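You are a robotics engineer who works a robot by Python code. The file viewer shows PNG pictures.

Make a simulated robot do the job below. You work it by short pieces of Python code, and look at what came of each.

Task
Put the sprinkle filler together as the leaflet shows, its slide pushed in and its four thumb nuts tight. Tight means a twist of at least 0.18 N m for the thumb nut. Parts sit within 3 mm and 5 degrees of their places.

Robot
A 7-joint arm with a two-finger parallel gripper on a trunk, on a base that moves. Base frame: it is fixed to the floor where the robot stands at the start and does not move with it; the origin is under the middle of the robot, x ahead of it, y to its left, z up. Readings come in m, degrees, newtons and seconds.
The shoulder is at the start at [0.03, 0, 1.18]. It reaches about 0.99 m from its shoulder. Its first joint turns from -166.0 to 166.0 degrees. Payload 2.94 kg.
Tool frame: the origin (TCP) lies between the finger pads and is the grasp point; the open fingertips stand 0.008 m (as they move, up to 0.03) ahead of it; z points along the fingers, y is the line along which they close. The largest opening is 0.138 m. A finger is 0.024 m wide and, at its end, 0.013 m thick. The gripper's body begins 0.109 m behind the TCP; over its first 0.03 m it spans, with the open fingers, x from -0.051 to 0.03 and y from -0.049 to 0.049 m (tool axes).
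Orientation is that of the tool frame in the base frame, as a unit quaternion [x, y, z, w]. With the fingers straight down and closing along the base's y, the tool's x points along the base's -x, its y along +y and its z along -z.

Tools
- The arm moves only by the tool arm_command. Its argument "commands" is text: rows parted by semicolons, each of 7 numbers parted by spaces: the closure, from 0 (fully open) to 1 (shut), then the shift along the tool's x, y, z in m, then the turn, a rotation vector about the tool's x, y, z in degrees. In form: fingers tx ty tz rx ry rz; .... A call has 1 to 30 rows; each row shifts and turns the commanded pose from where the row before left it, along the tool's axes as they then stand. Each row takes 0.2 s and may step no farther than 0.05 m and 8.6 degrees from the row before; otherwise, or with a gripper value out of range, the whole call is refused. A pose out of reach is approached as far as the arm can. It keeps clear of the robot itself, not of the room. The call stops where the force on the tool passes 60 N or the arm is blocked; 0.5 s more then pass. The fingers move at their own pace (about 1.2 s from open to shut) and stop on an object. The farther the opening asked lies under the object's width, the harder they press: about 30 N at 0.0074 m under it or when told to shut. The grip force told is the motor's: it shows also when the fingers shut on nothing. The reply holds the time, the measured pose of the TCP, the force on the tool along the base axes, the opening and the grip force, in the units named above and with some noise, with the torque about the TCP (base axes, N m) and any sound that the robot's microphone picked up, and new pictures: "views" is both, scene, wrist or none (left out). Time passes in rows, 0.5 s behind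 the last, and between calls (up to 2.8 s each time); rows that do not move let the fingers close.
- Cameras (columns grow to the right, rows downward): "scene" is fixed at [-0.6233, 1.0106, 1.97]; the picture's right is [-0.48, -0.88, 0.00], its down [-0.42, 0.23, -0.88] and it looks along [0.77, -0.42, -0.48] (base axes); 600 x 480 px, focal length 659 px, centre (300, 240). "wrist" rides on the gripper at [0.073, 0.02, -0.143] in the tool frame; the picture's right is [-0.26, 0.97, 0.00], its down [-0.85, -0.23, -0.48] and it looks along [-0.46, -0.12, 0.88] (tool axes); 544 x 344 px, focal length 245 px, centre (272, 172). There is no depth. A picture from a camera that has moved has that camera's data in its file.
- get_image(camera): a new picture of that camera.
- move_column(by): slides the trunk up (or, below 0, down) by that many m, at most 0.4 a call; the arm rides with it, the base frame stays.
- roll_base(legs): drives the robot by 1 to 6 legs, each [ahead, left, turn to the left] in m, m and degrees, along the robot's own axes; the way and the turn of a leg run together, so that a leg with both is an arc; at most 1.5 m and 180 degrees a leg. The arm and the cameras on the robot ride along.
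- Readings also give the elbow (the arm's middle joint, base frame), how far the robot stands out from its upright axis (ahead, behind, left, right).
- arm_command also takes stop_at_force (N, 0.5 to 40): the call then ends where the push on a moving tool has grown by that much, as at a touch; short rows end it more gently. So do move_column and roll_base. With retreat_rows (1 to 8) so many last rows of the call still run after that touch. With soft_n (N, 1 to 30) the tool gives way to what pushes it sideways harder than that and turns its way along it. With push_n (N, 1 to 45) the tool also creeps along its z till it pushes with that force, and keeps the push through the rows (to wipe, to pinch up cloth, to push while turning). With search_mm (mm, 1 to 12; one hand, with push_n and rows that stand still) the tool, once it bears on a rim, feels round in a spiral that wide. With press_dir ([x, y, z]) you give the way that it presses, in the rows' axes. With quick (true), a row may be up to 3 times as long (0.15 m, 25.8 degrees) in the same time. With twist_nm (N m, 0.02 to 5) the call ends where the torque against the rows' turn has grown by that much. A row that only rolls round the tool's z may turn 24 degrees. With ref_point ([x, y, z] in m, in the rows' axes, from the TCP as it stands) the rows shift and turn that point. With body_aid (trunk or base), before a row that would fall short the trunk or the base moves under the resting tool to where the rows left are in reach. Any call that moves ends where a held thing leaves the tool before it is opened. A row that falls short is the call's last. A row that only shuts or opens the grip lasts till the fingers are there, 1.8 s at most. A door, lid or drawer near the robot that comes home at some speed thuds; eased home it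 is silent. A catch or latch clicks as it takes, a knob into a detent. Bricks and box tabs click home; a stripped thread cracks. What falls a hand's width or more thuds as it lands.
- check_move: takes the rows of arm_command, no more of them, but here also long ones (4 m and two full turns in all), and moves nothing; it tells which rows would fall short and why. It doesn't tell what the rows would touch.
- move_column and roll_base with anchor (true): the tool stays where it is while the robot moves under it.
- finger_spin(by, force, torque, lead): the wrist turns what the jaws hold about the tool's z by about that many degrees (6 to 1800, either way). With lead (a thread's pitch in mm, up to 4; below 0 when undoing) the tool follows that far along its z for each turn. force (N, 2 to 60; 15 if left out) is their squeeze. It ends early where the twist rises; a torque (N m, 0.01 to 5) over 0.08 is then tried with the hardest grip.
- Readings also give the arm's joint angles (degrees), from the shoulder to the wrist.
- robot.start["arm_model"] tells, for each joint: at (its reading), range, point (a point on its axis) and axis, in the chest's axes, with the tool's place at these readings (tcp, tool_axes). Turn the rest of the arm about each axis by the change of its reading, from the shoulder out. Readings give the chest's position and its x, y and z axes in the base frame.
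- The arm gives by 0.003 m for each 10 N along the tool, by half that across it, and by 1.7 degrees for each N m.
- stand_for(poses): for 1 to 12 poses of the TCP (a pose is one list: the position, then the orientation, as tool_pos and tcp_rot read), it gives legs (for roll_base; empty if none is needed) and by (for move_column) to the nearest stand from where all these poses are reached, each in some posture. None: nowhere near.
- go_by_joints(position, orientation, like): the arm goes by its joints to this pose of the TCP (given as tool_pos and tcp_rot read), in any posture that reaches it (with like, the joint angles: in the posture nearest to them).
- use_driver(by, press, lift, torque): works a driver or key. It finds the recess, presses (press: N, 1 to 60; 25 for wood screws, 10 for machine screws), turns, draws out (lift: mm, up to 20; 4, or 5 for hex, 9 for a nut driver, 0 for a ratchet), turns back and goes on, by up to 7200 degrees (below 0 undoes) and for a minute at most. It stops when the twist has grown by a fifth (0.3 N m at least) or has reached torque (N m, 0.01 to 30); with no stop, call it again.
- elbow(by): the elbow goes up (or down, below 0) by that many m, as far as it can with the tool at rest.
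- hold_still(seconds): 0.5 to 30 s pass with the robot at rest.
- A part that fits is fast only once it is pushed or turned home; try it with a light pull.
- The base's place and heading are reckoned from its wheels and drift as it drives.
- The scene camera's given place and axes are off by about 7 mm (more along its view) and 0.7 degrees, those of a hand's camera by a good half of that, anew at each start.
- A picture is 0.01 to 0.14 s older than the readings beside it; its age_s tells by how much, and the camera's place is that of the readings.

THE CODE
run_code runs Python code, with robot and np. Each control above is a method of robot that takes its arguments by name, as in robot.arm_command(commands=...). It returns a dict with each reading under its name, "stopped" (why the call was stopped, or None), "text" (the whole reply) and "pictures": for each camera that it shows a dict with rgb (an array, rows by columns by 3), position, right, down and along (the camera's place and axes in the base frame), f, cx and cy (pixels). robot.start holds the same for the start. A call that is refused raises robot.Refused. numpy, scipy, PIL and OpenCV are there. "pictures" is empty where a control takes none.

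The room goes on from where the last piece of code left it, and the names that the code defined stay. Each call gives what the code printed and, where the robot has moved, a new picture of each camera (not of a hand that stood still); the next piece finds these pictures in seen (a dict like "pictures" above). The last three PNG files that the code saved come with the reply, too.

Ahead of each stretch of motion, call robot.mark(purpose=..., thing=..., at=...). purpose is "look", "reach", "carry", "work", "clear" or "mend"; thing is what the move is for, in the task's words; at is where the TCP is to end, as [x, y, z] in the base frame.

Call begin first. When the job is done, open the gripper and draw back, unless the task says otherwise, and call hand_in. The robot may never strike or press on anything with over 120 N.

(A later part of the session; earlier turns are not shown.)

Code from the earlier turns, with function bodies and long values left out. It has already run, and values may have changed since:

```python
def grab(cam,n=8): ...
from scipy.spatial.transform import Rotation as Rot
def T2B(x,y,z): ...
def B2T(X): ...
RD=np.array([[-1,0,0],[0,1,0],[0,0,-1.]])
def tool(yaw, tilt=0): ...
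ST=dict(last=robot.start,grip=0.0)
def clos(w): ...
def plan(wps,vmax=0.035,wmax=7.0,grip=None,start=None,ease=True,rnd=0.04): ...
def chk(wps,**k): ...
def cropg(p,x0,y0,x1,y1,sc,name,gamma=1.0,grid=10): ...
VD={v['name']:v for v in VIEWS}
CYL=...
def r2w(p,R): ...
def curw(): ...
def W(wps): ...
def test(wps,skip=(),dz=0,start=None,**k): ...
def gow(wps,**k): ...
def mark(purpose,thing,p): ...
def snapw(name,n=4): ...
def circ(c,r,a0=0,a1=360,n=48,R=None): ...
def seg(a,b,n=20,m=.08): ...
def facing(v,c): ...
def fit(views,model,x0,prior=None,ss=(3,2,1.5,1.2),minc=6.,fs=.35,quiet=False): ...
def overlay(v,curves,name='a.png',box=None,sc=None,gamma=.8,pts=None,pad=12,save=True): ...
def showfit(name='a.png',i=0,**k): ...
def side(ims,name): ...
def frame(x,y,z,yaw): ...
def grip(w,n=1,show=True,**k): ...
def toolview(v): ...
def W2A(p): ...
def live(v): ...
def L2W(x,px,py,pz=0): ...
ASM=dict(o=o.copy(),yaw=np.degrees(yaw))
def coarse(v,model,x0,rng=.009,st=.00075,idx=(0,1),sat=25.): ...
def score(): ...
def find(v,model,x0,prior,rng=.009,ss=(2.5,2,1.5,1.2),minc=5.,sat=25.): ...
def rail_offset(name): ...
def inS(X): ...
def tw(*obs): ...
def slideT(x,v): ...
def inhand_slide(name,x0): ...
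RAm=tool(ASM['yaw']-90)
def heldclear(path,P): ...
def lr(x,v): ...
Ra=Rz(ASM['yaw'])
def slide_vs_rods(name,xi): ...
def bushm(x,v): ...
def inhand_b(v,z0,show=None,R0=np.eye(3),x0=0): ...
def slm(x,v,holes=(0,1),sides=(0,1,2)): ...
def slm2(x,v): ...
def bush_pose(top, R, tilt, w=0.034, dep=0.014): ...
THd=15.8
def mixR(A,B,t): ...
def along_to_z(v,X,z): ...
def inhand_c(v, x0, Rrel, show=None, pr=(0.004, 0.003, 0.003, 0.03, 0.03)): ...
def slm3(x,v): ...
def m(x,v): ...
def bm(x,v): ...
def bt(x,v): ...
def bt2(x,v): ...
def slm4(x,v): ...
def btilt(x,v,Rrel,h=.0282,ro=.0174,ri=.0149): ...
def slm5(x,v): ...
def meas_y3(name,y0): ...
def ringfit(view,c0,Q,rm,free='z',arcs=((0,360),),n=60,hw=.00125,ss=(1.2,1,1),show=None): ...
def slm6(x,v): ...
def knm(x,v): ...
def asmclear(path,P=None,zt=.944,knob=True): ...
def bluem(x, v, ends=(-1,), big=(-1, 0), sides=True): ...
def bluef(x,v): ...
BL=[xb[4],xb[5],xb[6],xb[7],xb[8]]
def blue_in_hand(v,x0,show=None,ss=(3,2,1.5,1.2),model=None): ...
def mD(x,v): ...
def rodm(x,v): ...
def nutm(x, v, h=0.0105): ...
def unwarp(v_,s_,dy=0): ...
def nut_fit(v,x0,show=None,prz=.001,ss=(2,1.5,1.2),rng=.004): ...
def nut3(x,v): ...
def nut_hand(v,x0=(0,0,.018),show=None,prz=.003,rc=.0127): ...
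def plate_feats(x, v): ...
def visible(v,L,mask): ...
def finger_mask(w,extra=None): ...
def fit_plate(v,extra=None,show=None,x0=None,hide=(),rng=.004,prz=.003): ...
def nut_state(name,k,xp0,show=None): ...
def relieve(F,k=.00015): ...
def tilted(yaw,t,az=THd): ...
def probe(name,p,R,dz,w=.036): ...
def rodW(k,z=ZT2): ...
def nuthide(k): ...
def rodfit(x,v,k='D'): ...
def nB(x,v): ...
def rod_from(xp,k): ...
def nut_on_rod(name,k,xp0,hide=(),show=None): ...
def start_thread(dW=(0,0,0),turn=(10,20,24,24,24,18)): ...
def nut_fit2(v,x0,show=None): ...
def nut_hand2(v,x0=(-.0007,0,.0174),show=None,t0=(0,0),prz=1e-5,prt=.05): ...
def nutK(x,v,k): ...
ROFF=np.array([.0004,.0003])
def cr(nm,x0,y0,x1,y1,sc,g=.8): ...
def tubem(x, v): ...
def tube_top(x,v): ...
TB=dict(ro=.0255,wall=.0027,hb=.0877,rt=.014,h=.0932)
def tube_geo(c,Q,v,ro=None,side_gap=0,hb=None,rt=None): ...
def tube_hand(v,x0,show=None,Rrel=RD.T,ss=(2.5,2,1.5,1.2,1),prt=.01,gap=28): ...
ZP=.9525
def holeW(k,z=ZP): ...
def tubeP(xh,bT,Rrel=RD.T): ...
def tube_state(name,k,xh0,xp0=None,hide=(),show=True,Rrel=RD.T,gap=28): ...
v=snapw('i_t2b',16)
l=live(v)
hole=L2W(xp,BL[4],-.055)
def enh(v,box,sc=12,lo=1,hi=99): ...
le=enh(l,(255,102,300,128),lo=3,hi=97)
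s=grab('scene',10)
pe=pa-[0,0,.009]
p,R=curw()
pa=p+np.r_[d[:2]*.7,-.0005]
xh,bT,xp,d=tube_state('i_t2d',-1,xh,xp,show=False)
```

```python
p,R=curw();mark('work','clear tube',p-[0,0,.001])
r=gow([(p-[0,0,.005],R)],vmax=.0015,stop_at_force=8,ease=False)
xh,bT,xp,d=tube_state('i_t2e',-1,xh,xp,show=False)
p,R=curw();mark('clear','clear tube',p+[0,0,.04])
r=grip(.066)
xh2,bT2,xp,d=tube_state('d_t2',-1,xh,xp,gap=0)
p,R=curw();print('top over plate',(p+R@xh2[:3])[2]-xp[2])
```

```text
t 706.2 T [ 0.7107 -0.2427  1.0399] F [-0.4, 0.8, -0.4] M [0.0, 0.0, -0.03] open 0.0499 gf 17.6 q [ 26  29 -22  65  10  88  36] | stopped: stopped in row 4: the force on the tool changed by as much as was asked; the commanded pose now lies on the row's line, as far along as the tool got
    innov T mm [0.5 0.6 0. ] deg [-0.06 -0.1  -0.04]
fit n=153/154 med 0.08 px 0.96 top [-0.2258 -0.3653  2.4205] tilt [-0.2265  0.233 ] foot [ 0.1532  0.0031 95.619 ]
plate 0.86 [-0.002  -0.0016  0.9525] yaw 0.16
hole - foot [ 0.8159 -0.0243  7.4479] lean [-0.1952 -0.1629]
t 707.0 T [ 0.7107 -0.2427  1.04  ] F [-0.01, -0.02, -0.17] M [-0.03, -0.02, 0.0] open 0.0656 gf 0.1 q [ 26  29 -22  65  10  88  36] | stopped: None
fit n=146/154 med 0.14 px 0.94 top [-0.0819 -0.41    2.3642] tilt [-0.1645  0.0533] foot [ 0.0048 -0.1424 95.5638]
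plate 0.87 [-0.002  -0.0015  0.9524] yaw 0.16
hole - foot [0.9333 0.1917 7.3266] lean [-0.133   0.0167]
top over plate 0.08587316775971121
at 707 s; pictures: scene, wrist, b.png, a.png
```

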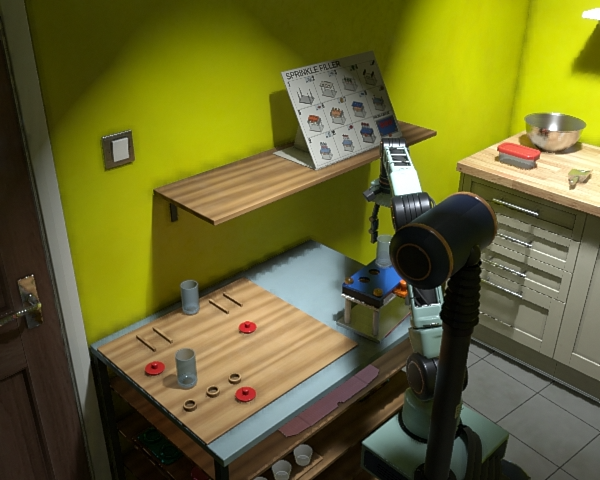

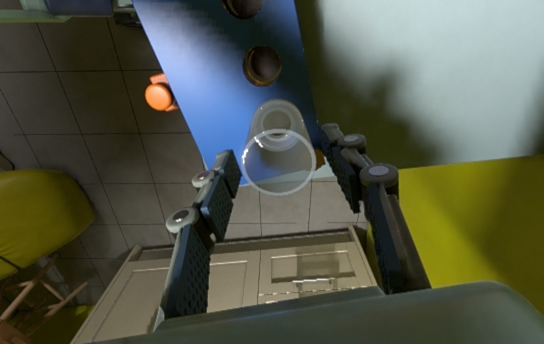

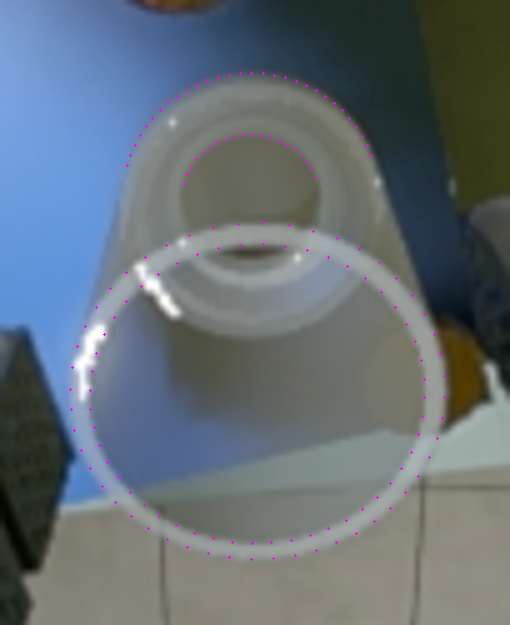

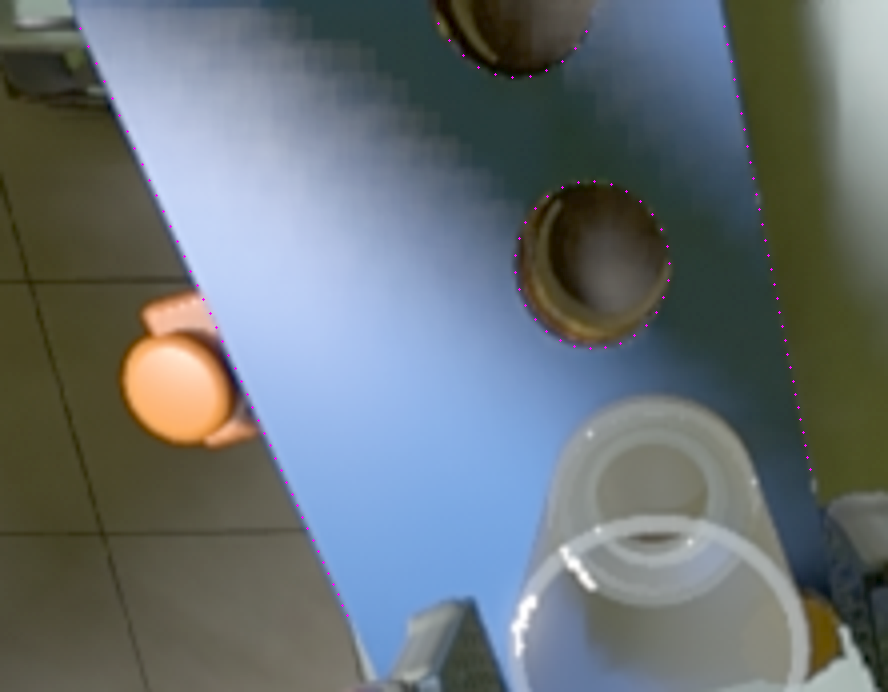

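```python
def addtube(k,zt=None): c=B2T(holeW(k));CYL['T%d'%k]=(c[0],c[1],.0255 if zt is None else .026,ZP+.0865 if zt is None else zt)
addtube(-1)
T3_=T2B(.820,.4045,.905)
ph=np.r_[T3_[:2],.905+.008+.026]
p0,R0=curw()
wps=[(p0+[0,0,.042],RAm,clos(.066)),(T2B(.72,-.10,1.075),RAm,clos(.068)),(np.r_[ph[:2],.975]+T2B(-.015,-.04,0),RAm,clos(.068)),(ph,RAm,clos(.068))]
o=test(wps,rnd=.02);c=chk(W(wps),rnd=.02)
assert o[:,0].min()>.02 and 'every row' in c['text']
mark('reach','clear tube',np.r_[T3_[:2],.907])
r=gow(wps,rnd=.02)
def tube_find(name,c0,show='a.png',gap=0):
    v=snapw(name,8);l=live(v);m=lambda x,v:tube_geo(np.array(x[:3]),np.eye(3),v,side_gap=gap);best=[]
    x=coarse(l,m,c0,.008)
    for dx in (-.001,0,.001):
        for dy in (-.001,0,.001):
            z=fit([l],m,x+[dx,dy,0],prior=[.005,.005,.002],ss=(1.5,1.2,1),minc=3,quiet=True);best.append((score(),z,ST['fit']))
    sc,z,ST['fit']=max(best,key=lambda t:t[0]);p,R=curw();print('%.2f'%sc,B2T(z),'in tool',R.T@(z-p)*1e3);showfit(show,pad=12);return z
T3_=tube_find('t3h',T3_)
```

```text
23 rows; min shelf 0.028 wall 0.268  ikerr 0.0000  q4min 56 q6 79..94
near: [((0.0067, 0), 'T-1'), ((0.0095, 22), 't3')]
23 rows: every row is in reach
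t 712.1 T [0.82   0.4059 0.9395] F [0.1, 0.7, 0.8] M [0.03, 0.0, 0.03] open 0.0676 gf 0.2 q [-31  42  -4  57   2  81 110] | stopped: None
    innov T mm [-0.9 -1.7  1.2] deg [-0.18 -0.1  -0.25]
0.96 [0.8205 0.4068 0.9056] in tool [ 2.533   1.0424 33.621 ]
at 712 s; pictures: scene, wrist, a.png
```

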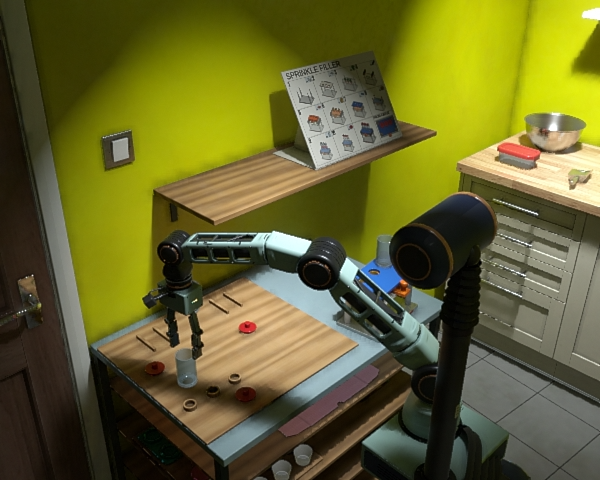

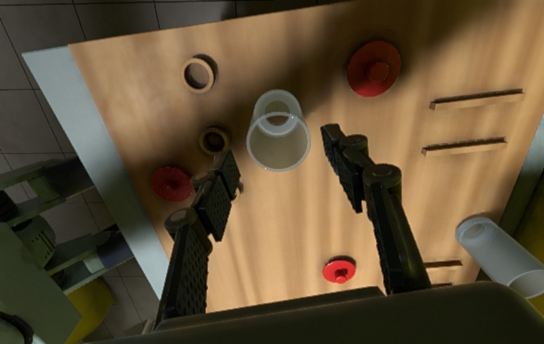

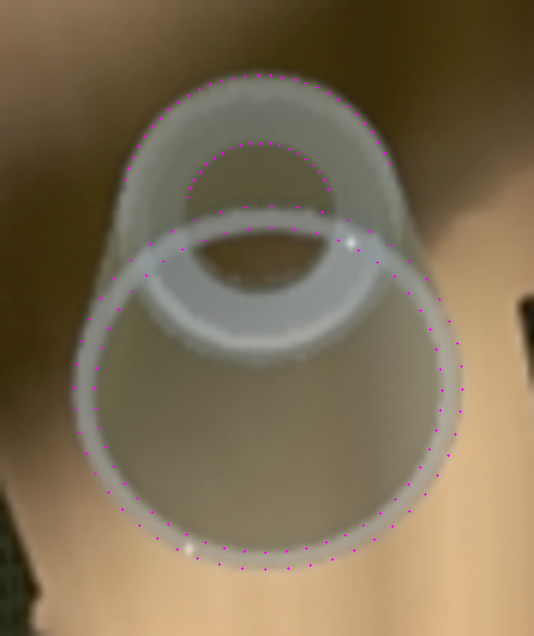

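```python
pg=T3_-RAm@np.array([-.0003,-.0003,.002])
r=gow([(pg+[0,0,.022],RAm,clos(.066)),(pg,RAm,clos(.064))],vmax=.015,rnd=.005)
r=grip(.045)
v=snapw('g_t3',8);xh,bT=tube_hand(v,[-.0003,-.0003,.002,0,0],ss=(1.8,1.5,1.2,1))
CYL.pop('t3',None)
pt=holeW(0,ZP+.004)+Ra@[0,.0015,0]-RAm@bT
p0,R0=curw()
wps=[(p0+T2B(-.003,0,.05),RAm),(T2B(.735,.05,1.075),RAm),(np.r_[pt[:2],1.075]+Ra@[0,.035,0],RAm),(pt+Ra@[0,.004,.008],RAm),(pt,RAm)]
o=test(wps,rnd=.015);c=chk(W(wps),rnd=.015);path=plan(wps,start=(p0,R0),rnd=.015)[0];heldclear(path,tubeP(xh,bT));asmclear(path,tubeP(xh,bT),zt=ZP)
assert o[:,0].min()>.02 and 'every row' in c['text'] and abs(r['opening']-.0505)<.002
mark('carry','clear tube',pt-[0,0,.0115])
r=gow(wps,rnd=.015,tail=1)
xh,bT,xp,d=tube_state('h_t3',0,xh,hide=(-1,))
```

```text
t 713.4 T [0.8194 0.4108 0.9072] F [0.1, -0.1, -0.1] M [-0.02, 0.0, 0.0] open 0.0648 gf 0.0 q [-32  44  -4  60   2  77 110] | stopped: None
    innov T mm [-1.6  1.4  0.3] deg [-0.12 -0.09  0.11]
t 714.6 T [0.8183 0.4091 0.9087] F [0.11, 0.02, 0.08] M [-0.04, 0.03, 0.01] open 0.0504 gf 17.5 q [-32  44  -4  60   2  77 110] | stopped: None
fit n=108/154 med 0.21 px 0.56 top [-1.5658 -0.4916  5.4556] tilt [-0.1348 -1.4602] foot [-3.9408 -0.2724 98.625 ]
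22 rows; min shelf 0.026 wall 0.268  ikerr 0.0000  q4min 55 q6 79..88
near: []
22 rows: every row is in reach
held near: [((0.0055, 21), 'T-1'), ((0.0119, 18), 'A')]
{'asm': (0.004, 21), 'knob': (0.066, 21)}
t 719.6 T [ 0.7015 -0.1807  1.053 ] F [-0.1, 0.0, -0.1] M [-0.02, -0.01, -0.03] open 0.0504 gf 17.4 q [ 18  21 -23  74   8  86  41] | stopped: None
    innov T mm [ 0.1  0.4 -0.4] deg [ 0.06 -0.19  0.12]
fit n=112/154 med 0.11 px 0.60 top [-2.0561 -1.9692  5.6313] tilt [-1.2222 -1.2186] foot [-4.0381  0.0186 98.789 ]
plate 0.81 [-0.0018 -0.0013  0.9532] yaw -0.09
hole - foot [-0.454  -2.5847 -3.1017] lean [-1.2671  1.2242]
at 720 s; pictures: scene, wrist, b.png, a.png
```

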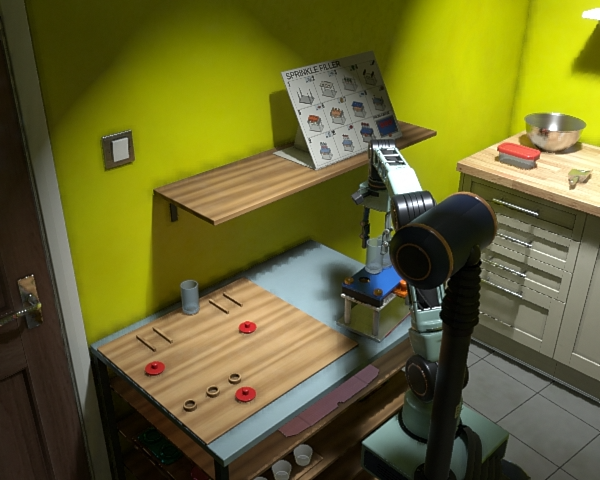

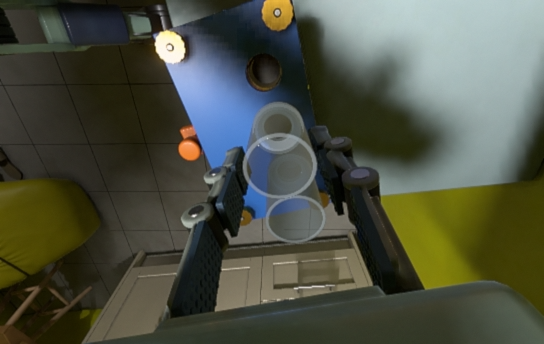

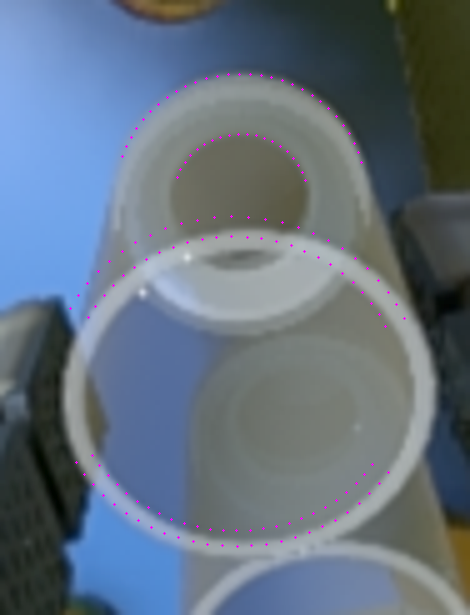

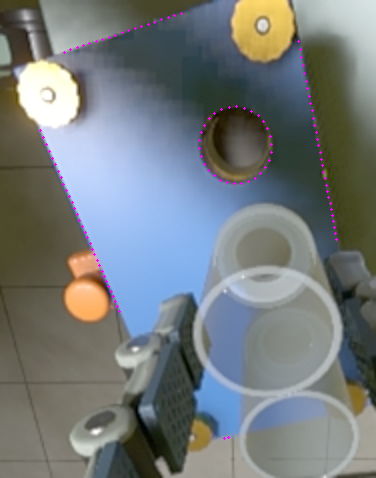

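```python
def tube_hand_ms(v,x0,Rrel=RD.T,gap=28,show=None,dxs=(-.004,-.003,-.002,-.001,0,.001,.002),dzs=(-.002,0,.002)):
    tv=toolview(v);m=lambda x,v:tube_geo(np.array(x[:3]),Rot.from_rotvec([x[3],x[4],0]).as_matrix()@Rrel,v,side_gap=gap);best=[]
    for dx in dxs:
        for dz in dzs:
            x=fit([tv],m,np.array(x0)+[dx,0,dz,0,0],prior=[.003,.002,.003,.01,.01],ss=(1.5,1.2,1),minc=3,quiet=True);best.append((score(),x))
    return tube_hand(v,max(best,key=lambda t:t[0])[1],show,Rrel,ss=(1.2,1),gap=gap)
xh,bT=tube_hand_ms(VD['g_t3'],[0,-.0004,.0025,0,0])
xh,bT=tube_hand_ms(VD['h_t3'],[0,-.0004,.0025,0,0])
xh,bT,xp,d=tube_state('h_t3b',0,xh,xp,hide=(-1,))
```

```text
fit n=150/154 med 0.12 px 0.95 top [-3.5614 -0.3337  3.2155] tilt [-0.0984  0.22  ] foot [-3.2035 -0.1736 96.4147]
fit n=153/154 med 0.08 px 0.95 top [-3.5702 -0.3207  3.7429] tilt [-0.1385  0.1012] foot [-3.4056 -0.0954 96.9425]
fit n=153/154 med 0.08 px 0.95 top [-3.5683 -0.3225  3.7342] tilt [-0.153   0.0946] foot [-3.4145 -0.0737 96.9338]
plate 0.82 [-0.0019 -0.0012  0.953 ] yaw -0.12
hole - foot [-0.4508 -3.195  -5.1217] lean [-0.1975 -0.0883]
at 720 s; pictures: b.png, a.png
```

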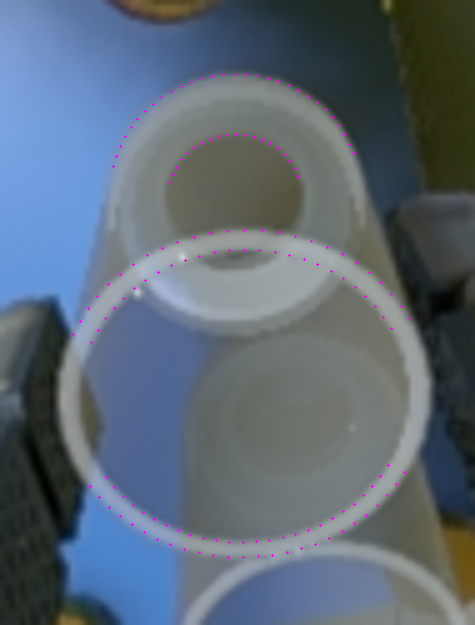

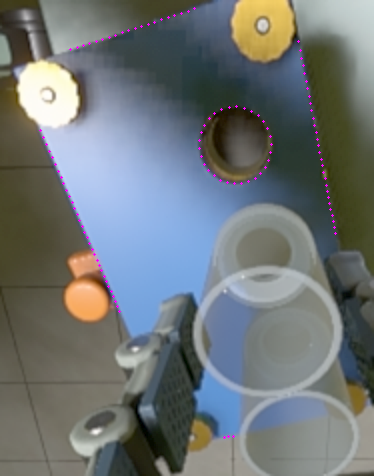

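```python
BIAS=Ra@np.array([.0004,.0001,0])
p,R=curw()
r=gow([(p+np.r_[(d-BIAS)[:2],-.004],R)],vmax=.003,ease=False,tail=1)
xh,bT,xp,d=tube_state('h_t3c',0,xh,xp,hide=(-1,),show=False)
p,R=curw();e_=(d-BIAS);pa=p+np.r_[e_[:2]*.8,-.0005]
r=gow([(pa,R),(pa+[0,0,d[2]-.0105],R)],vmax=.0018,stop_at_force=6,rnd=.0003)
xh,bT,xp,d=tube_state('i_t3',0,xh,xp,hide=(-1,),show=False)
```

```text
t 720.2 T [ 0.7004 -0.1838  1.05  ] F [0.3, 0.4, -0.7] M [0.03, 0.02, -0.02] open 0.0504 gf 17.4 q [ 18  21 -23  75   8  86  41] | stopped: None
    innov T mm [-0.8  1.6 -1. ] deg [0.13 0.02 0.04]
fit n=154/154 med 0.09 px 0.95 top [-3.5676 -0.3207  3.7377] tilt [-0.1615  0.0908] foot [-3.4199 -0.058  96.9372]
plate 0.89 [-0.0011 -0.0022  0.9537] yaw -0.05
hole - foot [ 1.2166 -0.8783 -0.3818] lean [-0.2082 -0.0915]
t 722.9 T [ 0.7033 -0.186   1.0425] F [0.0, -0.1, 0.2] M [-0.01, -0.01, -0.01] open 0.0504 gf 17.9 q [ 18  22 -23  76   8  84  41] | stopped: stopped in row 9: the force on the tool changed by as much as was asked; the commanded pose now lies on the row's line, as far along as the tool got
    innov T mm [-0.3 -0.2  0. ] deg [-0.04 -0.1   0.09]
fit n=154/154 med 0.07 px 0.98 top [-3.5333 -0.3113  3.6996] tilt [-0.1492  0.0464] foot [-3.4579 -0.0685 96.8993]
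plate 0.81 [-0.0023 -0.0013  0.9529] yaw -0.09
hole - foot [-0.6307  0.9116  7.3276] lean [-0.2089 -0.0322]
at 723 s; pictures: scene, wrist
```

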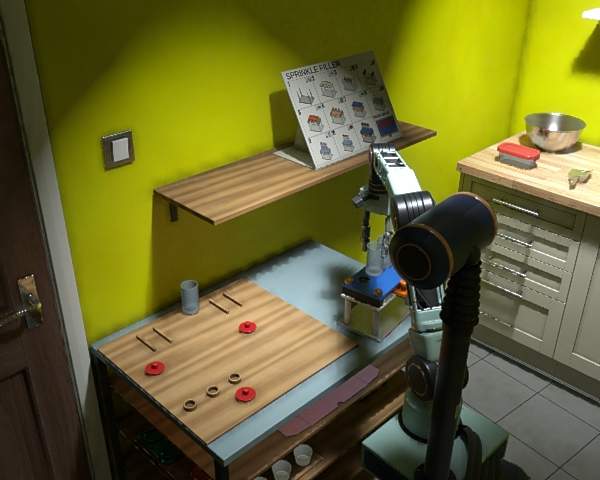

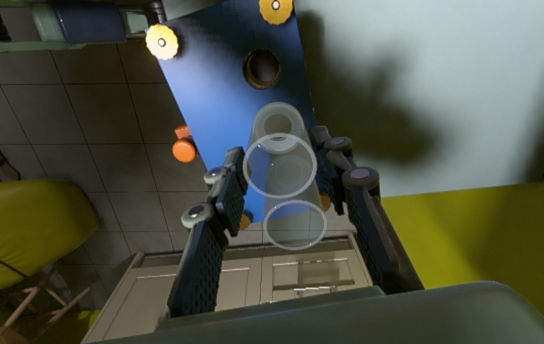

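```python
p,R=curw();mark('clear','clear tube',p+[0,0,.04])
r=grip(.066)
xh2,bT2,xp,d=tube_state('d_t3',0,xh,xp,gap=0,hide=(-1,),show=False)
p,R=curw();print('top over plate',(p+R@xh2[:3])[2]-xp[2]);addtube(0)
T1_=T2B(1.0805,.202,.9055)
for t in (36,42,48):
    R6=tool(THd+6,t);pg=T1_-[0,0,.026]-R6@np.array([0,0,.007]);ph=pg+T2B(-.055,-.006,.008)
    p0,R0=curw()
    wps=[(p0+[0,0,.042],RAm,clos(.066)),(T2B(.745,-.02,1.075),mixR(RAm,R6,.45),clos(.068)),(T2B(.88,.16,.93),R6,clos(.07)),(ph,R6,clos(.07)),(pg,R6,clos(.068))]
    print(t,B2T(pg));o=test(wps,rnd=.02,skip=('t1',));print(np.round(o[:,0],3))
    R7=tool(ASM['yaw']-90,t);oT=R6.T@(T1_-pg);pt=holeW(1,ZP+.0865)-R7@oT
    w2=[(pg+T2B(-.008,0,.014),R6),(T2B(.90,.19,.925),R6),(T2B(.76,.06,1.04),mixR(R6,R7,.6)),(pt+Ra@[0,.04,.035],R7),(pt+Ra@[0,.003,.012],R7),(pt,R7)]
    o=test(w2,rnd=.02,start=(pg,R6),skip=('t1',),grip=clos(.05));print(np.round(o[:,0],3));chk(W(wps+w2),rnd=.02)
```

```text
t 723.4 T [ 0.7033 -0.186   1.0425] F [0.15, -0.24, 0.03] M [0.01, 0.02, 0.01] open 0.0657 gf 0.0 q [ 18  22 -23  76   8  84  41] | stopped: None
fit n=151/154 med 0.14 px 0.90 top [-3.5007 -0.1964  3.7427] tilt [ 0.1304 -0.0277] foot [-3.5457 -0.4085 96.9425]
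plate 0.78 [-0.0023 -0.0013  0.9529] yaw -0.12
hole - foot [-0.2559  0.9874  7.4102] lean [0.0707 0.0421]
top over plate 0.08578974542417894
36 [1.0764 0.2016 0.8852]
23 rows; min shelf 0.032 wall 0.088  ikerr 0.0000  q4min 57 q6 20..90
near: [((0.0075, 0), 'T0')]
[0.118 0.117 0.111 0.104 0.099 0.095 0.092 0.089 0.081 0.074 0.072 0.073 0.077 0.082 0.089 0.093 0.084 0.067 0.054 0.043 0.037 0.032 0.032]
22 rows; min shelf 0.023 wall 0.095  ikerr 0.0000  q4min 59 q6 20..66
near: [((0.0156, 21), 'T0')]
[0.023 0.024 0.031 0.043 0.06  0.079 0.089 0.087 0.086 0.088 0.087 0.088 0.089 0.094 0.101 0.109 0.118 0.128 0.138 0.143 0.141 0.142]
43 rows: every row is in reach
42 [1.0758 0.2015 0.8847]
23 rows; min shelf 0.051 wall 0.101  ikerr 0.0000  q4min 67 q6 9..90
near: [((0.0075, 0), 'T0')]
[0.118 0.117 0.112 0.106 0.102 0.099 0.097 0.095 0.089 0.081 0.079 0.083 0.088 0.097 0.106 0.11  0.104 0.091 0.08  0.069 0.061 0.053 0.051]
22 rows; min shelf 0.044 wall 0.108  ikerr 0.0000  q4min 69 q6 10..66
near: [((0.0148, 21), 'T0')]
[0.044 0.047 0.056 0.07  0.084 0.101 0.106 0.106 0.106 0.102 0.101 0.099 0.099 0.103 0.109 0.116 0.124 0.132 0.141 0.145 0.144 0.145]
43 rows: every row is in reach
48 [1.0753 0.2015 0.8842]
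24 rows; min shelf 0.073 wall 0.113  ikerr 0.0000  q4min 69 q6 -2..90
near: [((0.0075, 0), 'T0')]
[0.118 0.117 0.113 0.109 0.105 0.103 0.101 0.101 0.099 0.091 0.087 0.088 0.094 0.102 0.112 0.126 0.127 0.119 0.113 0.102 0.093 0.086 0.076 0.073]
22 rows; min shelf 0.067 wall 0.120  ikerr 0.0000  q4min 76 q6 -67..12
near: [((0.0142, 21), 'T0')]
[0.067 0.073 0.08  0.093 0.107 0.117 0.124 0.125 0.12  0.116 0.112 0.109 0.109 0.112 0.117 0.123 0.13  0.137 0.144 0.148 0.147 0.149]
43 rows: every row is in reach
at 723 s; pictures: scene, wrist
```

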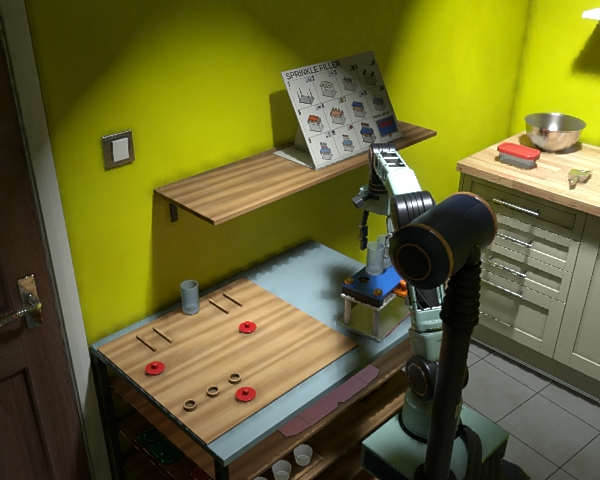

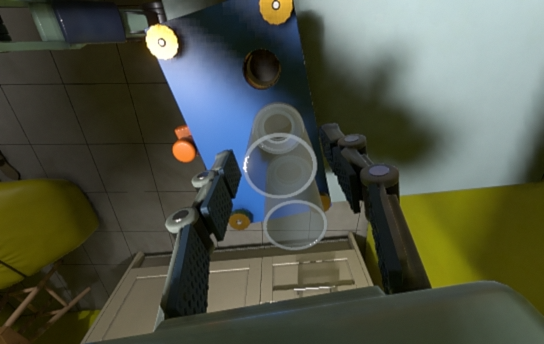

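```python
t=37;R6=tool(THd+6,t);pg=T1_-[0,0,.026]-R6@np.array([0,0,.007]);ph=pg+T2B(-.05,-.005,.006)
p0,R0=curw()
wps=[(p0+[0,0,.042],RAm,clos(.066)),(T2B(.745,-.02,1.075),mixR(RAm,R6,.45),clos(.068)),(T2B(.88,.16,.93),R6,clos(.07)),(ph,R6,clos(.07))]
o=test(wps,rnd=.02);c=chk(W(wps),rnd=.02)
assert o[:,0].min()>.025 and 'every row' in c['text']
mark('reach','clear tube',pg)
r=gow(wps,rnd=.02)
v=snapw('t1h',8);l=live(v)
def tube_side(c,Q,v,top_arcs=True,zs=(.002,.085)):
    ro=TB['ro'];d=Q.T@(v['position']-c);f=np.degrees(np.arctan2(d[1],d[0]));up=Q[:,2];a=np.degrees(np.arccos(ro/np.hypot(*d[:2])))
    out=[seg(c+Q@[ro*np.cos(b),ro*np.sin(b),-zs[0]],c+Q@[ro*np.cos(b),ro*np.sin(b),-zs[1]],20) for b in np.radians([f-a,f+a])]
    return out+[circ(c,ro,f+110,f+250,26,R=Q),circ(c,ro-TB['wall'],f-65,f+65,26,R=Q),circ(c-up*TB['hb'],ro,f-70,f+70,30,R=Q)]
x,sc=find(l,lambda x,v:tube_side(np.array(x[:3]),np.eye(3),v),T1_,[.005,.005,.003],ss=(2.5,2,1.5,1.2),minc=3,rng=.006);print('%.2f'%sc,B2T(x));showfit('a.png',pad=14)
```

```text
22 rows; min shelf 0.044 wall 0.140  ikerr 0.0000  q4min 69 q6 18..90
near: [((0.0075, 0), 'T0'), ((0.0194, 21), 't1')]
22 rows: every row is in reach
t 728.3 T [1.0305 0.2018 0.8894] F [-0.2, 0.4, -0.1] M [-0.04, 0.0, 0.01] open 0.0689 gf 0.0 q [-7 42  1 75 -3 26  3] | stopped: None
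    innov T mm [ 1.4  0.4 -0.7] deg [-0.06  0.07 -0.04]
0.85 [1.0788 0.2025 0.9062]
at 728 s; pictures: scene, wrist, a.png
```

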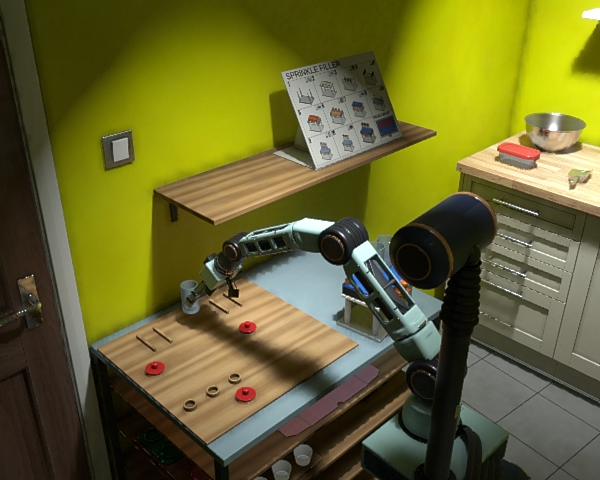

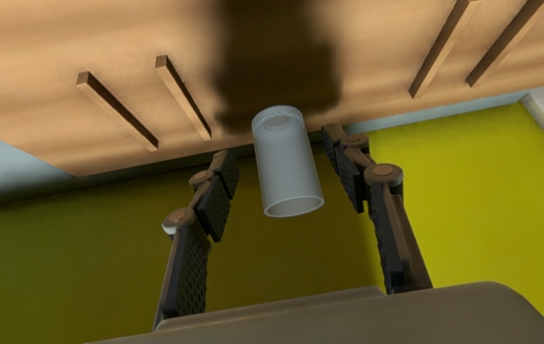

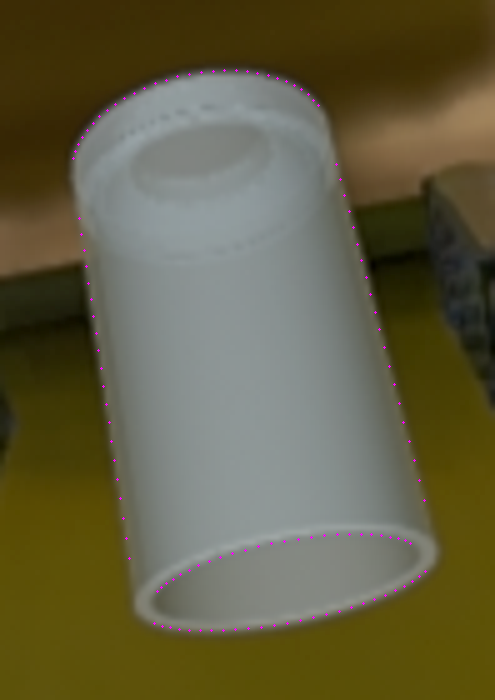

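```python
T1_=x.copy();pg=T1_-[0,0,.0265]-R6@np.array([0,-.0003,.007])
r=gow([(pg+T2B(-.03,-.003,.003),R6,clos(.068)),(pg,R6,clos(.066))],vmax=.015,rnd=.005)
r=grip(.0435)
def tube_hand_s(v,x0,Rrel,show=None,prt=.01,ss=(2.5,2,1.5,1.2,1)):
    tv=toolview(v)
    def m(x,v):
        Q=Rot.from_rotvec([x[3],x[4],0]).as_matrix()@Rrel;c=np.array(x[:3]);return tube_side(c,Q,v,zs=(.058,.086))+tube_side(c,Q,v,zs=(.001,.008))[:2]
    x=fit([tv],m,x0,prior=[.004,.002,.004,prt,prt],ss=ss,minc=3);Q=Rot.from_rotvec([x[3],x[4],0]).as_matrix()@Rrel
    b=x[:3]-Q[:,2]*TB['h'];print('%.2f top'%score(),x[:3]*1e3,'tilt',np.degrees(x[3:]),'foot',b*1e3)
    if show: showfit(show,pad=14)
    return x,b
v=snapw('g_t1',8);p,R=curw();print('expected',R.T@(T1_-p)*1e3)
xh,bT=tube_hand_s(v,[*(R.T@(T1_-p)),0,0],R6.T,'a.png')
```

```text
t 729.8 T [1.0754 0.2069 0.8836] F [-0.6, 0.7, 1.1] M [0.04, 0.02, 0.02] open 0.0661 gf 0.0 q [-7 50  1 60 -3 33  3] | stopped: None
    innov T mm [-0.4  0.7  0. ] deg [-0.08  0.25 -0.  ]
t 730.9 T [1.0753 0.2067 0.8837] F [0.06, 0.1, 0.17] M [0.03, 0.0, 0.0] open 0.0504 gf 23.6 q [-7 50  1 60 -3 33  3] | stopped: None
expected [-15.9532  -0.3237 -14.1596]
fit n=162/162 med 0.20 px 0.94 top [-16.4118   0.3355 -13.3168] tilt [ 0.5602 -0.9227] foot [38.4714 -0.3967 62.0061]
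at 731 s; pictures: scene, wrist, a.png
```

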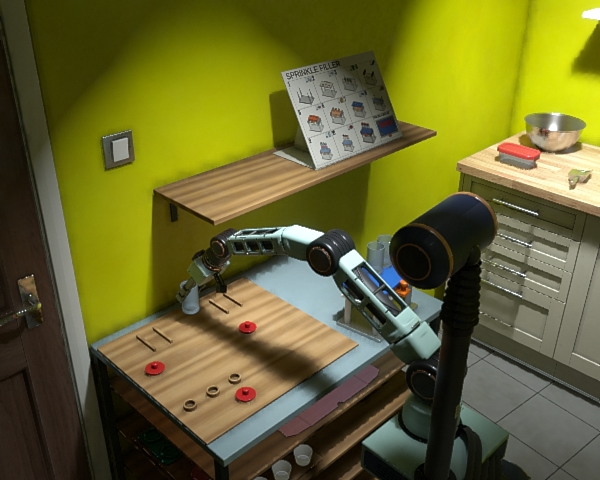

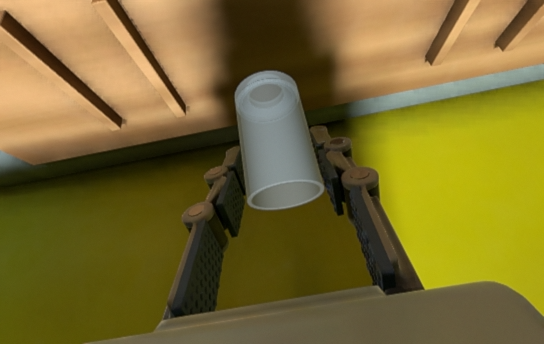

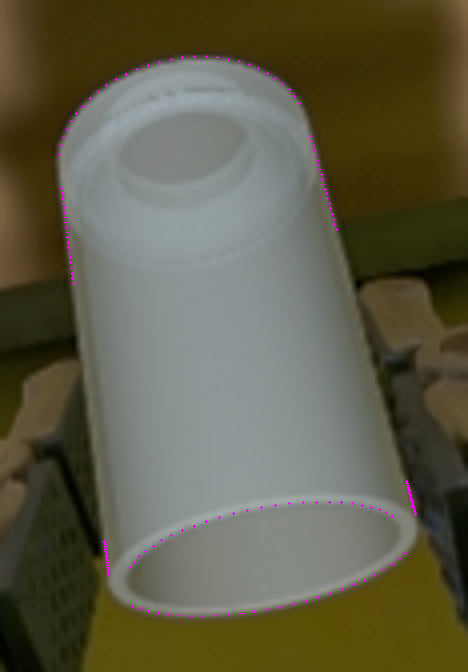

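```python
CYL.pop('t1',None)
R7=tool(ASM['yaw']-90,37);p0,R0=curw()
oT=np.array([-.0162,0,-.0137]);b0=oT-R6.T[:,2]*TB['h']
pt=holeW(1,ZP+.005)+Ra@[0,.002,0]-R7@b0
wps=[(p0+T2B(-.008,0,.014),R6),(T2B(.90,.195,.93),R6),(T2B(.76,.06,1.05),mixR(R6,R7,.6)),(pt+Ra@[0,.045,.028],R7),(pt+Ra@[0,.006,.018],R7),(pt,R7)]
o=test(wps,rnd=.012);c=chk(W(wps),rnd=.012);path=plan(wps,start=(p0,R0),rnd=.012)[0];PP=tubeP(np.r_[oT,0,0],b0,R6.T);heldclear(path,PP);asmclear(path,PP,zt=ZP)
assert o[:,0].min()>.02 and 'every row' in c['text']
mark('carry','clear tube',pt-[0,0,.012])
r=gow(wps,rnd=.012,tail=1)
def tube_state_s(name,xh0,xp0=None,show=True):
    v=snapw(name,8);xh,bT=tube_hand_s(v,xh0,R6.T,'b.png' if show else None,ss=(2,1.5,1.2,1))
    H=[nuthide(j) for j in 'ABCD']+[np.vstack([circ(holeW(j,z_),.027,n=16)[0] for z_ in(ZP,ZP+.089)]) for j in (0,-1)]
    xp=fit_plate(v,tubeP(xh,bT,R6.T),'a.png' if show else None,x0=xp0,hide=H)
    p,R=curw();hole=L2W(xp,BL[4],.055);d=hole-(p+R@bT);print('hole - foot',Ra.T@d*1e3,'lean',np.degrees(Ra.T@R@(xh[:3]-bT)/TB['h'])[:2]);return xh,bT,xp,d
xh,bT,xp,d=tube_state_s('h_t1',xh)
```

```text
22 rows; min shelf 0.027 wall 0.099  ikerr 0.0000  q4min 62 q6 19..68
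near: [((0.0154, 21), 'T0')]
22 rows: every row is in reach
held near: [((0.006, 21), 'T0'), ((0.0082, 20), 'A'), ((0.0205, 5), 'l1')]
{'asm': (0.005, 21), 'knob': (0.0808, 21)}
t 735.7 T [ 0.6927 -0.1277  1.0294] F [-0.5, -0.3, -0.4] M [-0.01, 0.01, 0.05] open 0.0504 gf 23.0 q [-26   4 -37 109 -38  60  88] | stopped: None
    innov T mm [-1.6 -2.2  0.2] deg [-0.1   0.06 -0.21]
fit n=152/162 med 0.22 px 0.79 top [-15.2594   0.9245 -13.8725] tilt [ 1.2026 -2.1175] foot [38.0415 -0.6591 62.5654]
plate 0.92 [-0.0015  0.002   0.9533] yaw 0.07
hole - foot [ 1.3038  3.2082 -3.9298] lean [0.9988 2.1264]
at 736 s; pictures: scene, wrist, b.png, a.png
```

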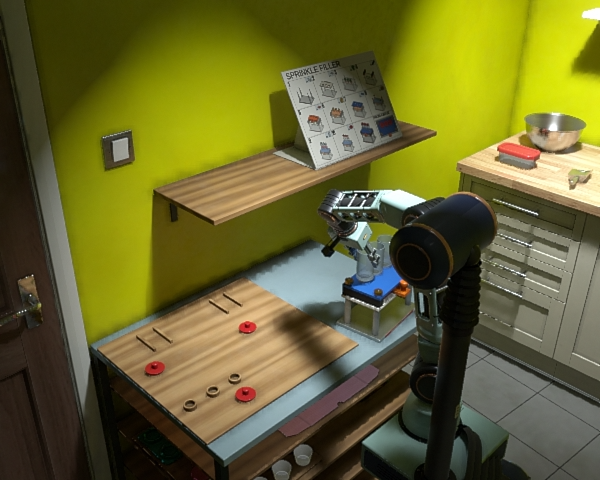

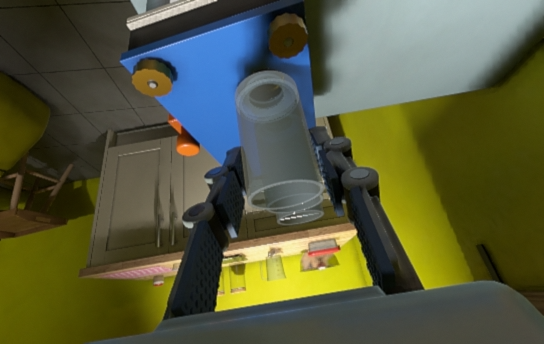

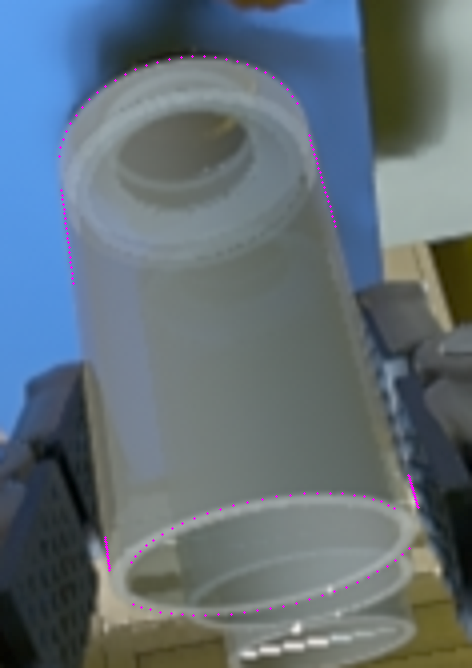

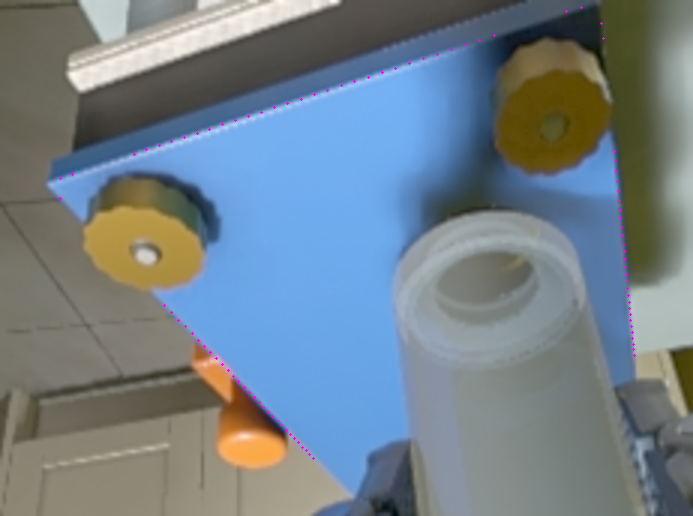

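```python
def side_hb(x,v,Q,zs):
    TB['hb']=x[3];c=np.array(x[:3]);o=tube_side(c,Q,v,zs=zs)+tube_side(c,Q,v,zs=(.001,.008))[:2];return o
l1_=live(VD['t1h']);z=fit([l1_],lambda x,v:side_hb(x,v,np.eye(3),(.01,.083)),[*T1_,.0875],prior=[.005,.005,.005,.005],ss=(2,1.5,1.2,1),minc=3);print(score(),B2T(z[:3]),z[3])
tv=toolview(VD['g_t1']);Rg=r2w(VD['g_t1']['tp'],VD['g_t1']['tR'])[1]
zg=fit([tv],lambda x,v:side_hb(x,v,Rg.T,(.058,.083)),[-.0162,0,-.0137,.0875],prior=[.005,.005,.005,.005],ss=(2,1.5,1.2,1),minc=3);print(score(),zg*1e3);showfit('b.png',pad=10)
TB['hb']=.0885
a=VD['g_t1']['rgb'].astype(float);b=VD['h_t1']['rgb'].astype(float)
v=VD['h_t1'];l=live(v)
def pm(x,v):
    o,R=frame(*x[:4]);P=lambda a,b,z=0:o+R@[a,b,z];a=BL[1]/2;b=BL[0]/2
    out=[seg(P(-a,b),P(.04,b),40,m=.03),seg(P(-a,.07),P(-a,.02),16),seg(P(a,.08),P(a,.03),16),seg(P(-a,b),P(-a,.104),4)]
    for sx in(-1,1): out+=[circ(P(sx*.048+ROFF[0],.097+ROFF[1],.0113),.0125,n=30)]
    return out
xq=fit([l],pm,xp,prior=[.005,.005,.003,.01],ss=(2,1.5,1.2,1),minc=3);print(score(),W2A(xq[:3]),np.degrees(xq[3])-ASM['yaw']);showfit('a.png',pad=10)
p,R=curw()
for x_ in (xp,xq):
    hole=L2W(x_,BL[4],.055);bb=p+R@(zg[:3]-Rg.T[:,2]*zg[3]);print('hole - body bottom',Ra.T@(hole-bb)*1e3)
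```

```text
fit n=162/162 med 0.13 px 1.0 [1.0772 0.2024 0.9065] 0.08722282209635542
fit n=162/162 med 0.22 px 0.8271604938271605 [-15.8182   0.186  -14.2317  86.1138]
fit n=128/136 med 0.09 px 0.8161764705882353 [-0.0014  0.0021  0.9534] 0.07445737096527338
hole - body bottom [  0.4548   0.0252 -11.5612]
hole - body bottom [  0.4862   0.1162 -11.3946]
at 736 s; pictures: b.png, a.png
```

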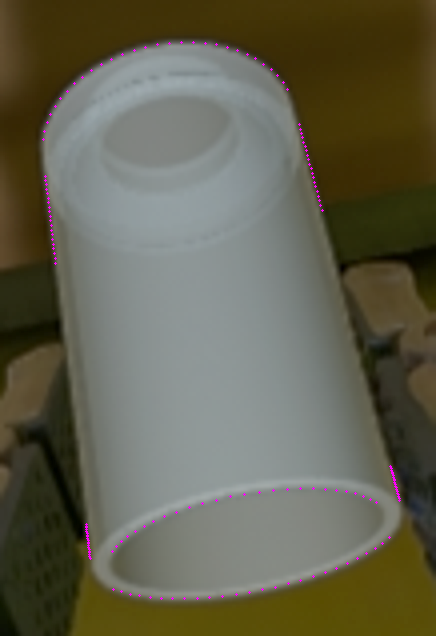

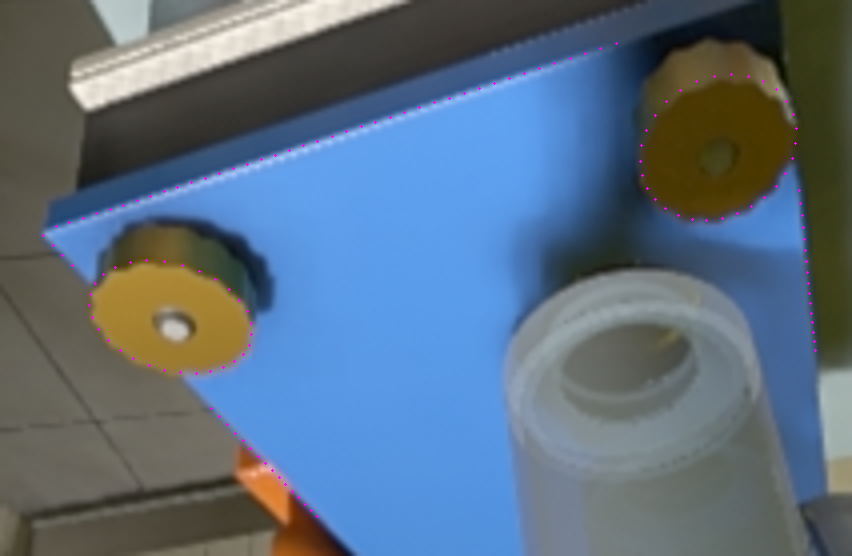

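```python
pa=p+Ra@[.0004,.0002,-.002];pe=pa-[0,0,.0125]
r=gow([(pa,R),(pe,R)],vmax=.0018,stop_at_force=4,rnd=.0003)
def t1_state(name):
    v=snapw(name,8);l=live(v);x_=fit([l],pm,xq,prior=[.005,.005,.003,.01],ss=(3,2,1.5,1.2,1),minc=3);sc=score();showfit('a.png',pad=10);p,R=curw()
    d=L2W(x_,BL[4],.055)-(p+R@(zg[:3]-Rg.T[:,2]*zg[3]));print('%.2f'%sc,W2A(x_[:3]),'hole - body bottom',Ra.T@d*1e3);return d
d=t1_state('i_t1')
```

```text
t 738.3 T [ 0.6921 -0.1268  1.0193] F [0.0, 0.0, 0.4] M [0.03, 0.02, -0.02] open 0.0504 gf 23.4 q [-25   5 -37 110 -38  58  88] | stopped: stopped in row 10: the force on the tool changed by as much as was asked; the commanded pose now lies on the row's line, as far along as the tool got
    innov T mm [-1.  -1.2  0. ] deg [ 0.01 -0.05 -0.02]
fit n=124/136 med 0.10 px 0.84 [-0.0014  0.0015  0.9534] hole - body bottom [ 0.3733 -0.5138 -1.1064]
at 738 s; pictures: scene, wrist, a.png
```

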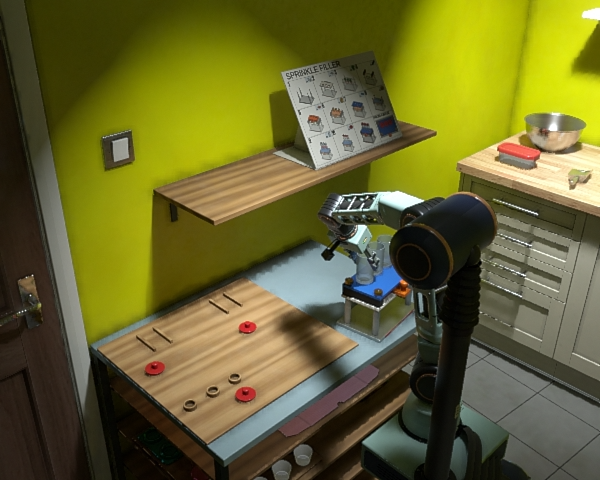

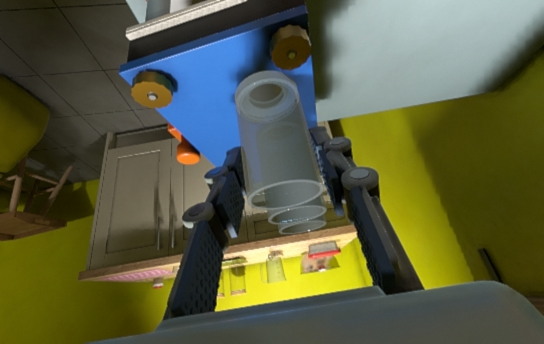

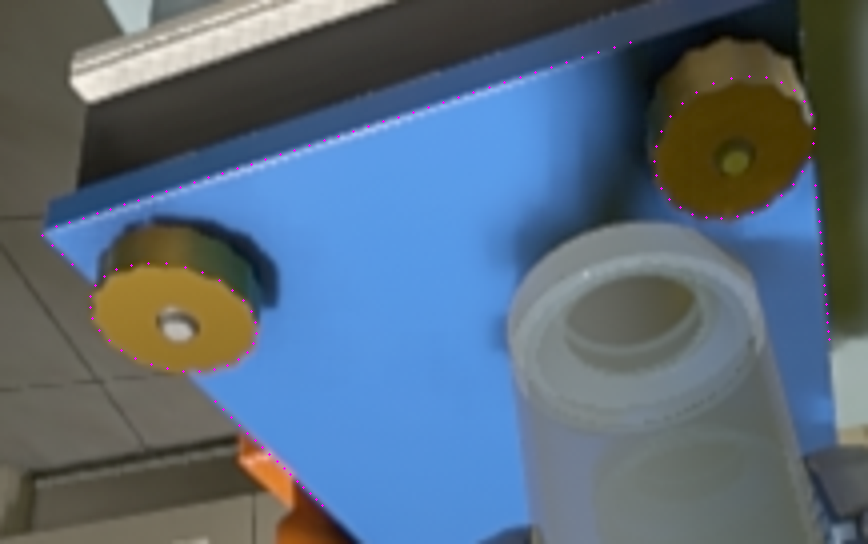

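```python
p,R=curw();mark('clear','clear tube',p+Ra@[0,.05,.02])
r=grip(.066)
v=snapw('d_t1',8);tv=toolview(v)
z=fit([tv],lambda x,v:side_hb(np.r_[x,.0861],v,R.T@np.eye(3),(.01,.083)),zg[:3],prior=[.003,.003,.003],ss=(2,1.5,1.2,1),minc=3);print(score(),z*1e3,zg[:3]*1e3);TB['hb']=.0885
addtube(1)
side([cr('g_y2',50,0,180,60,5),cr('n2d',315,25,420,130,6)],'a.png')
side([cr('h_y3',398,90,455,135,10),cr('n3d',50,65,160,170,5)],'b.png')
def lidm(x,v):
    # xy, z of the disc's top, disc r, disc thickness, knob r, knob height
    c=np.array(x[:3]);f=facing(v,c)
    return [circ(c,x[3],f+75,f+285,n=36),circ(c-[0,0,x[4]],x[3],f-65,f+65,n=24),circ(c,x[3],f-60,f+60,n=20),circ(c+[0,0,x[6]],x[5],n=20),circ(c,x[5],f-70,f+70,n=12)]
ims=[]
for nm in ('n2d','n3d','n4h'):
    ll=live(VD[nm]);z,sc=find(ll,lidm,[*T2B(.889,.144,.823),.026,.003,.0075,.012],[.005,.005,.001,.001,.002,.001,.003],ss=(2.5,2,1.5,1.2),minc=2,rng=.005);print(nm,'%.2f'%sc,B2T(z[:3]),z[3:]*1e3)
    ims.append(overlay(ll,lidm(z,ll),save=False,sc=5,pad=8))
side(ims,'c.png')
```

```text
t 738.8 T [ 0.692  -0.1269  1.0193] F [-0.09, -0.11, 0.34] M [-0.02, 0.01, -0.03] open 0.0665 gf 0.0 q [-25   5 -37 110 -38  58  88] | stopped: None
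fit n=155/162 med 0.17 px 0.8209876543209876 [-16.1787   0.1131 -13.34  ] [-15.8182   0.186  -14.2317]
n2d 0.91 [0.8894 0.1409 0.823 ] [25.6358 -0.0152  7.7675 13.9515]
n3d 0.69 [0.8886 0.1416 0.8229] [25.4648  0.0246  7.5677 15.4053]
n4h 0.87 [0.8878 0.1426 0.823 ] [25.7194  0.0413  7.7037 14.2987]
at 739 s; pictures: scene, wrist, a.png, b.png, c.png
```

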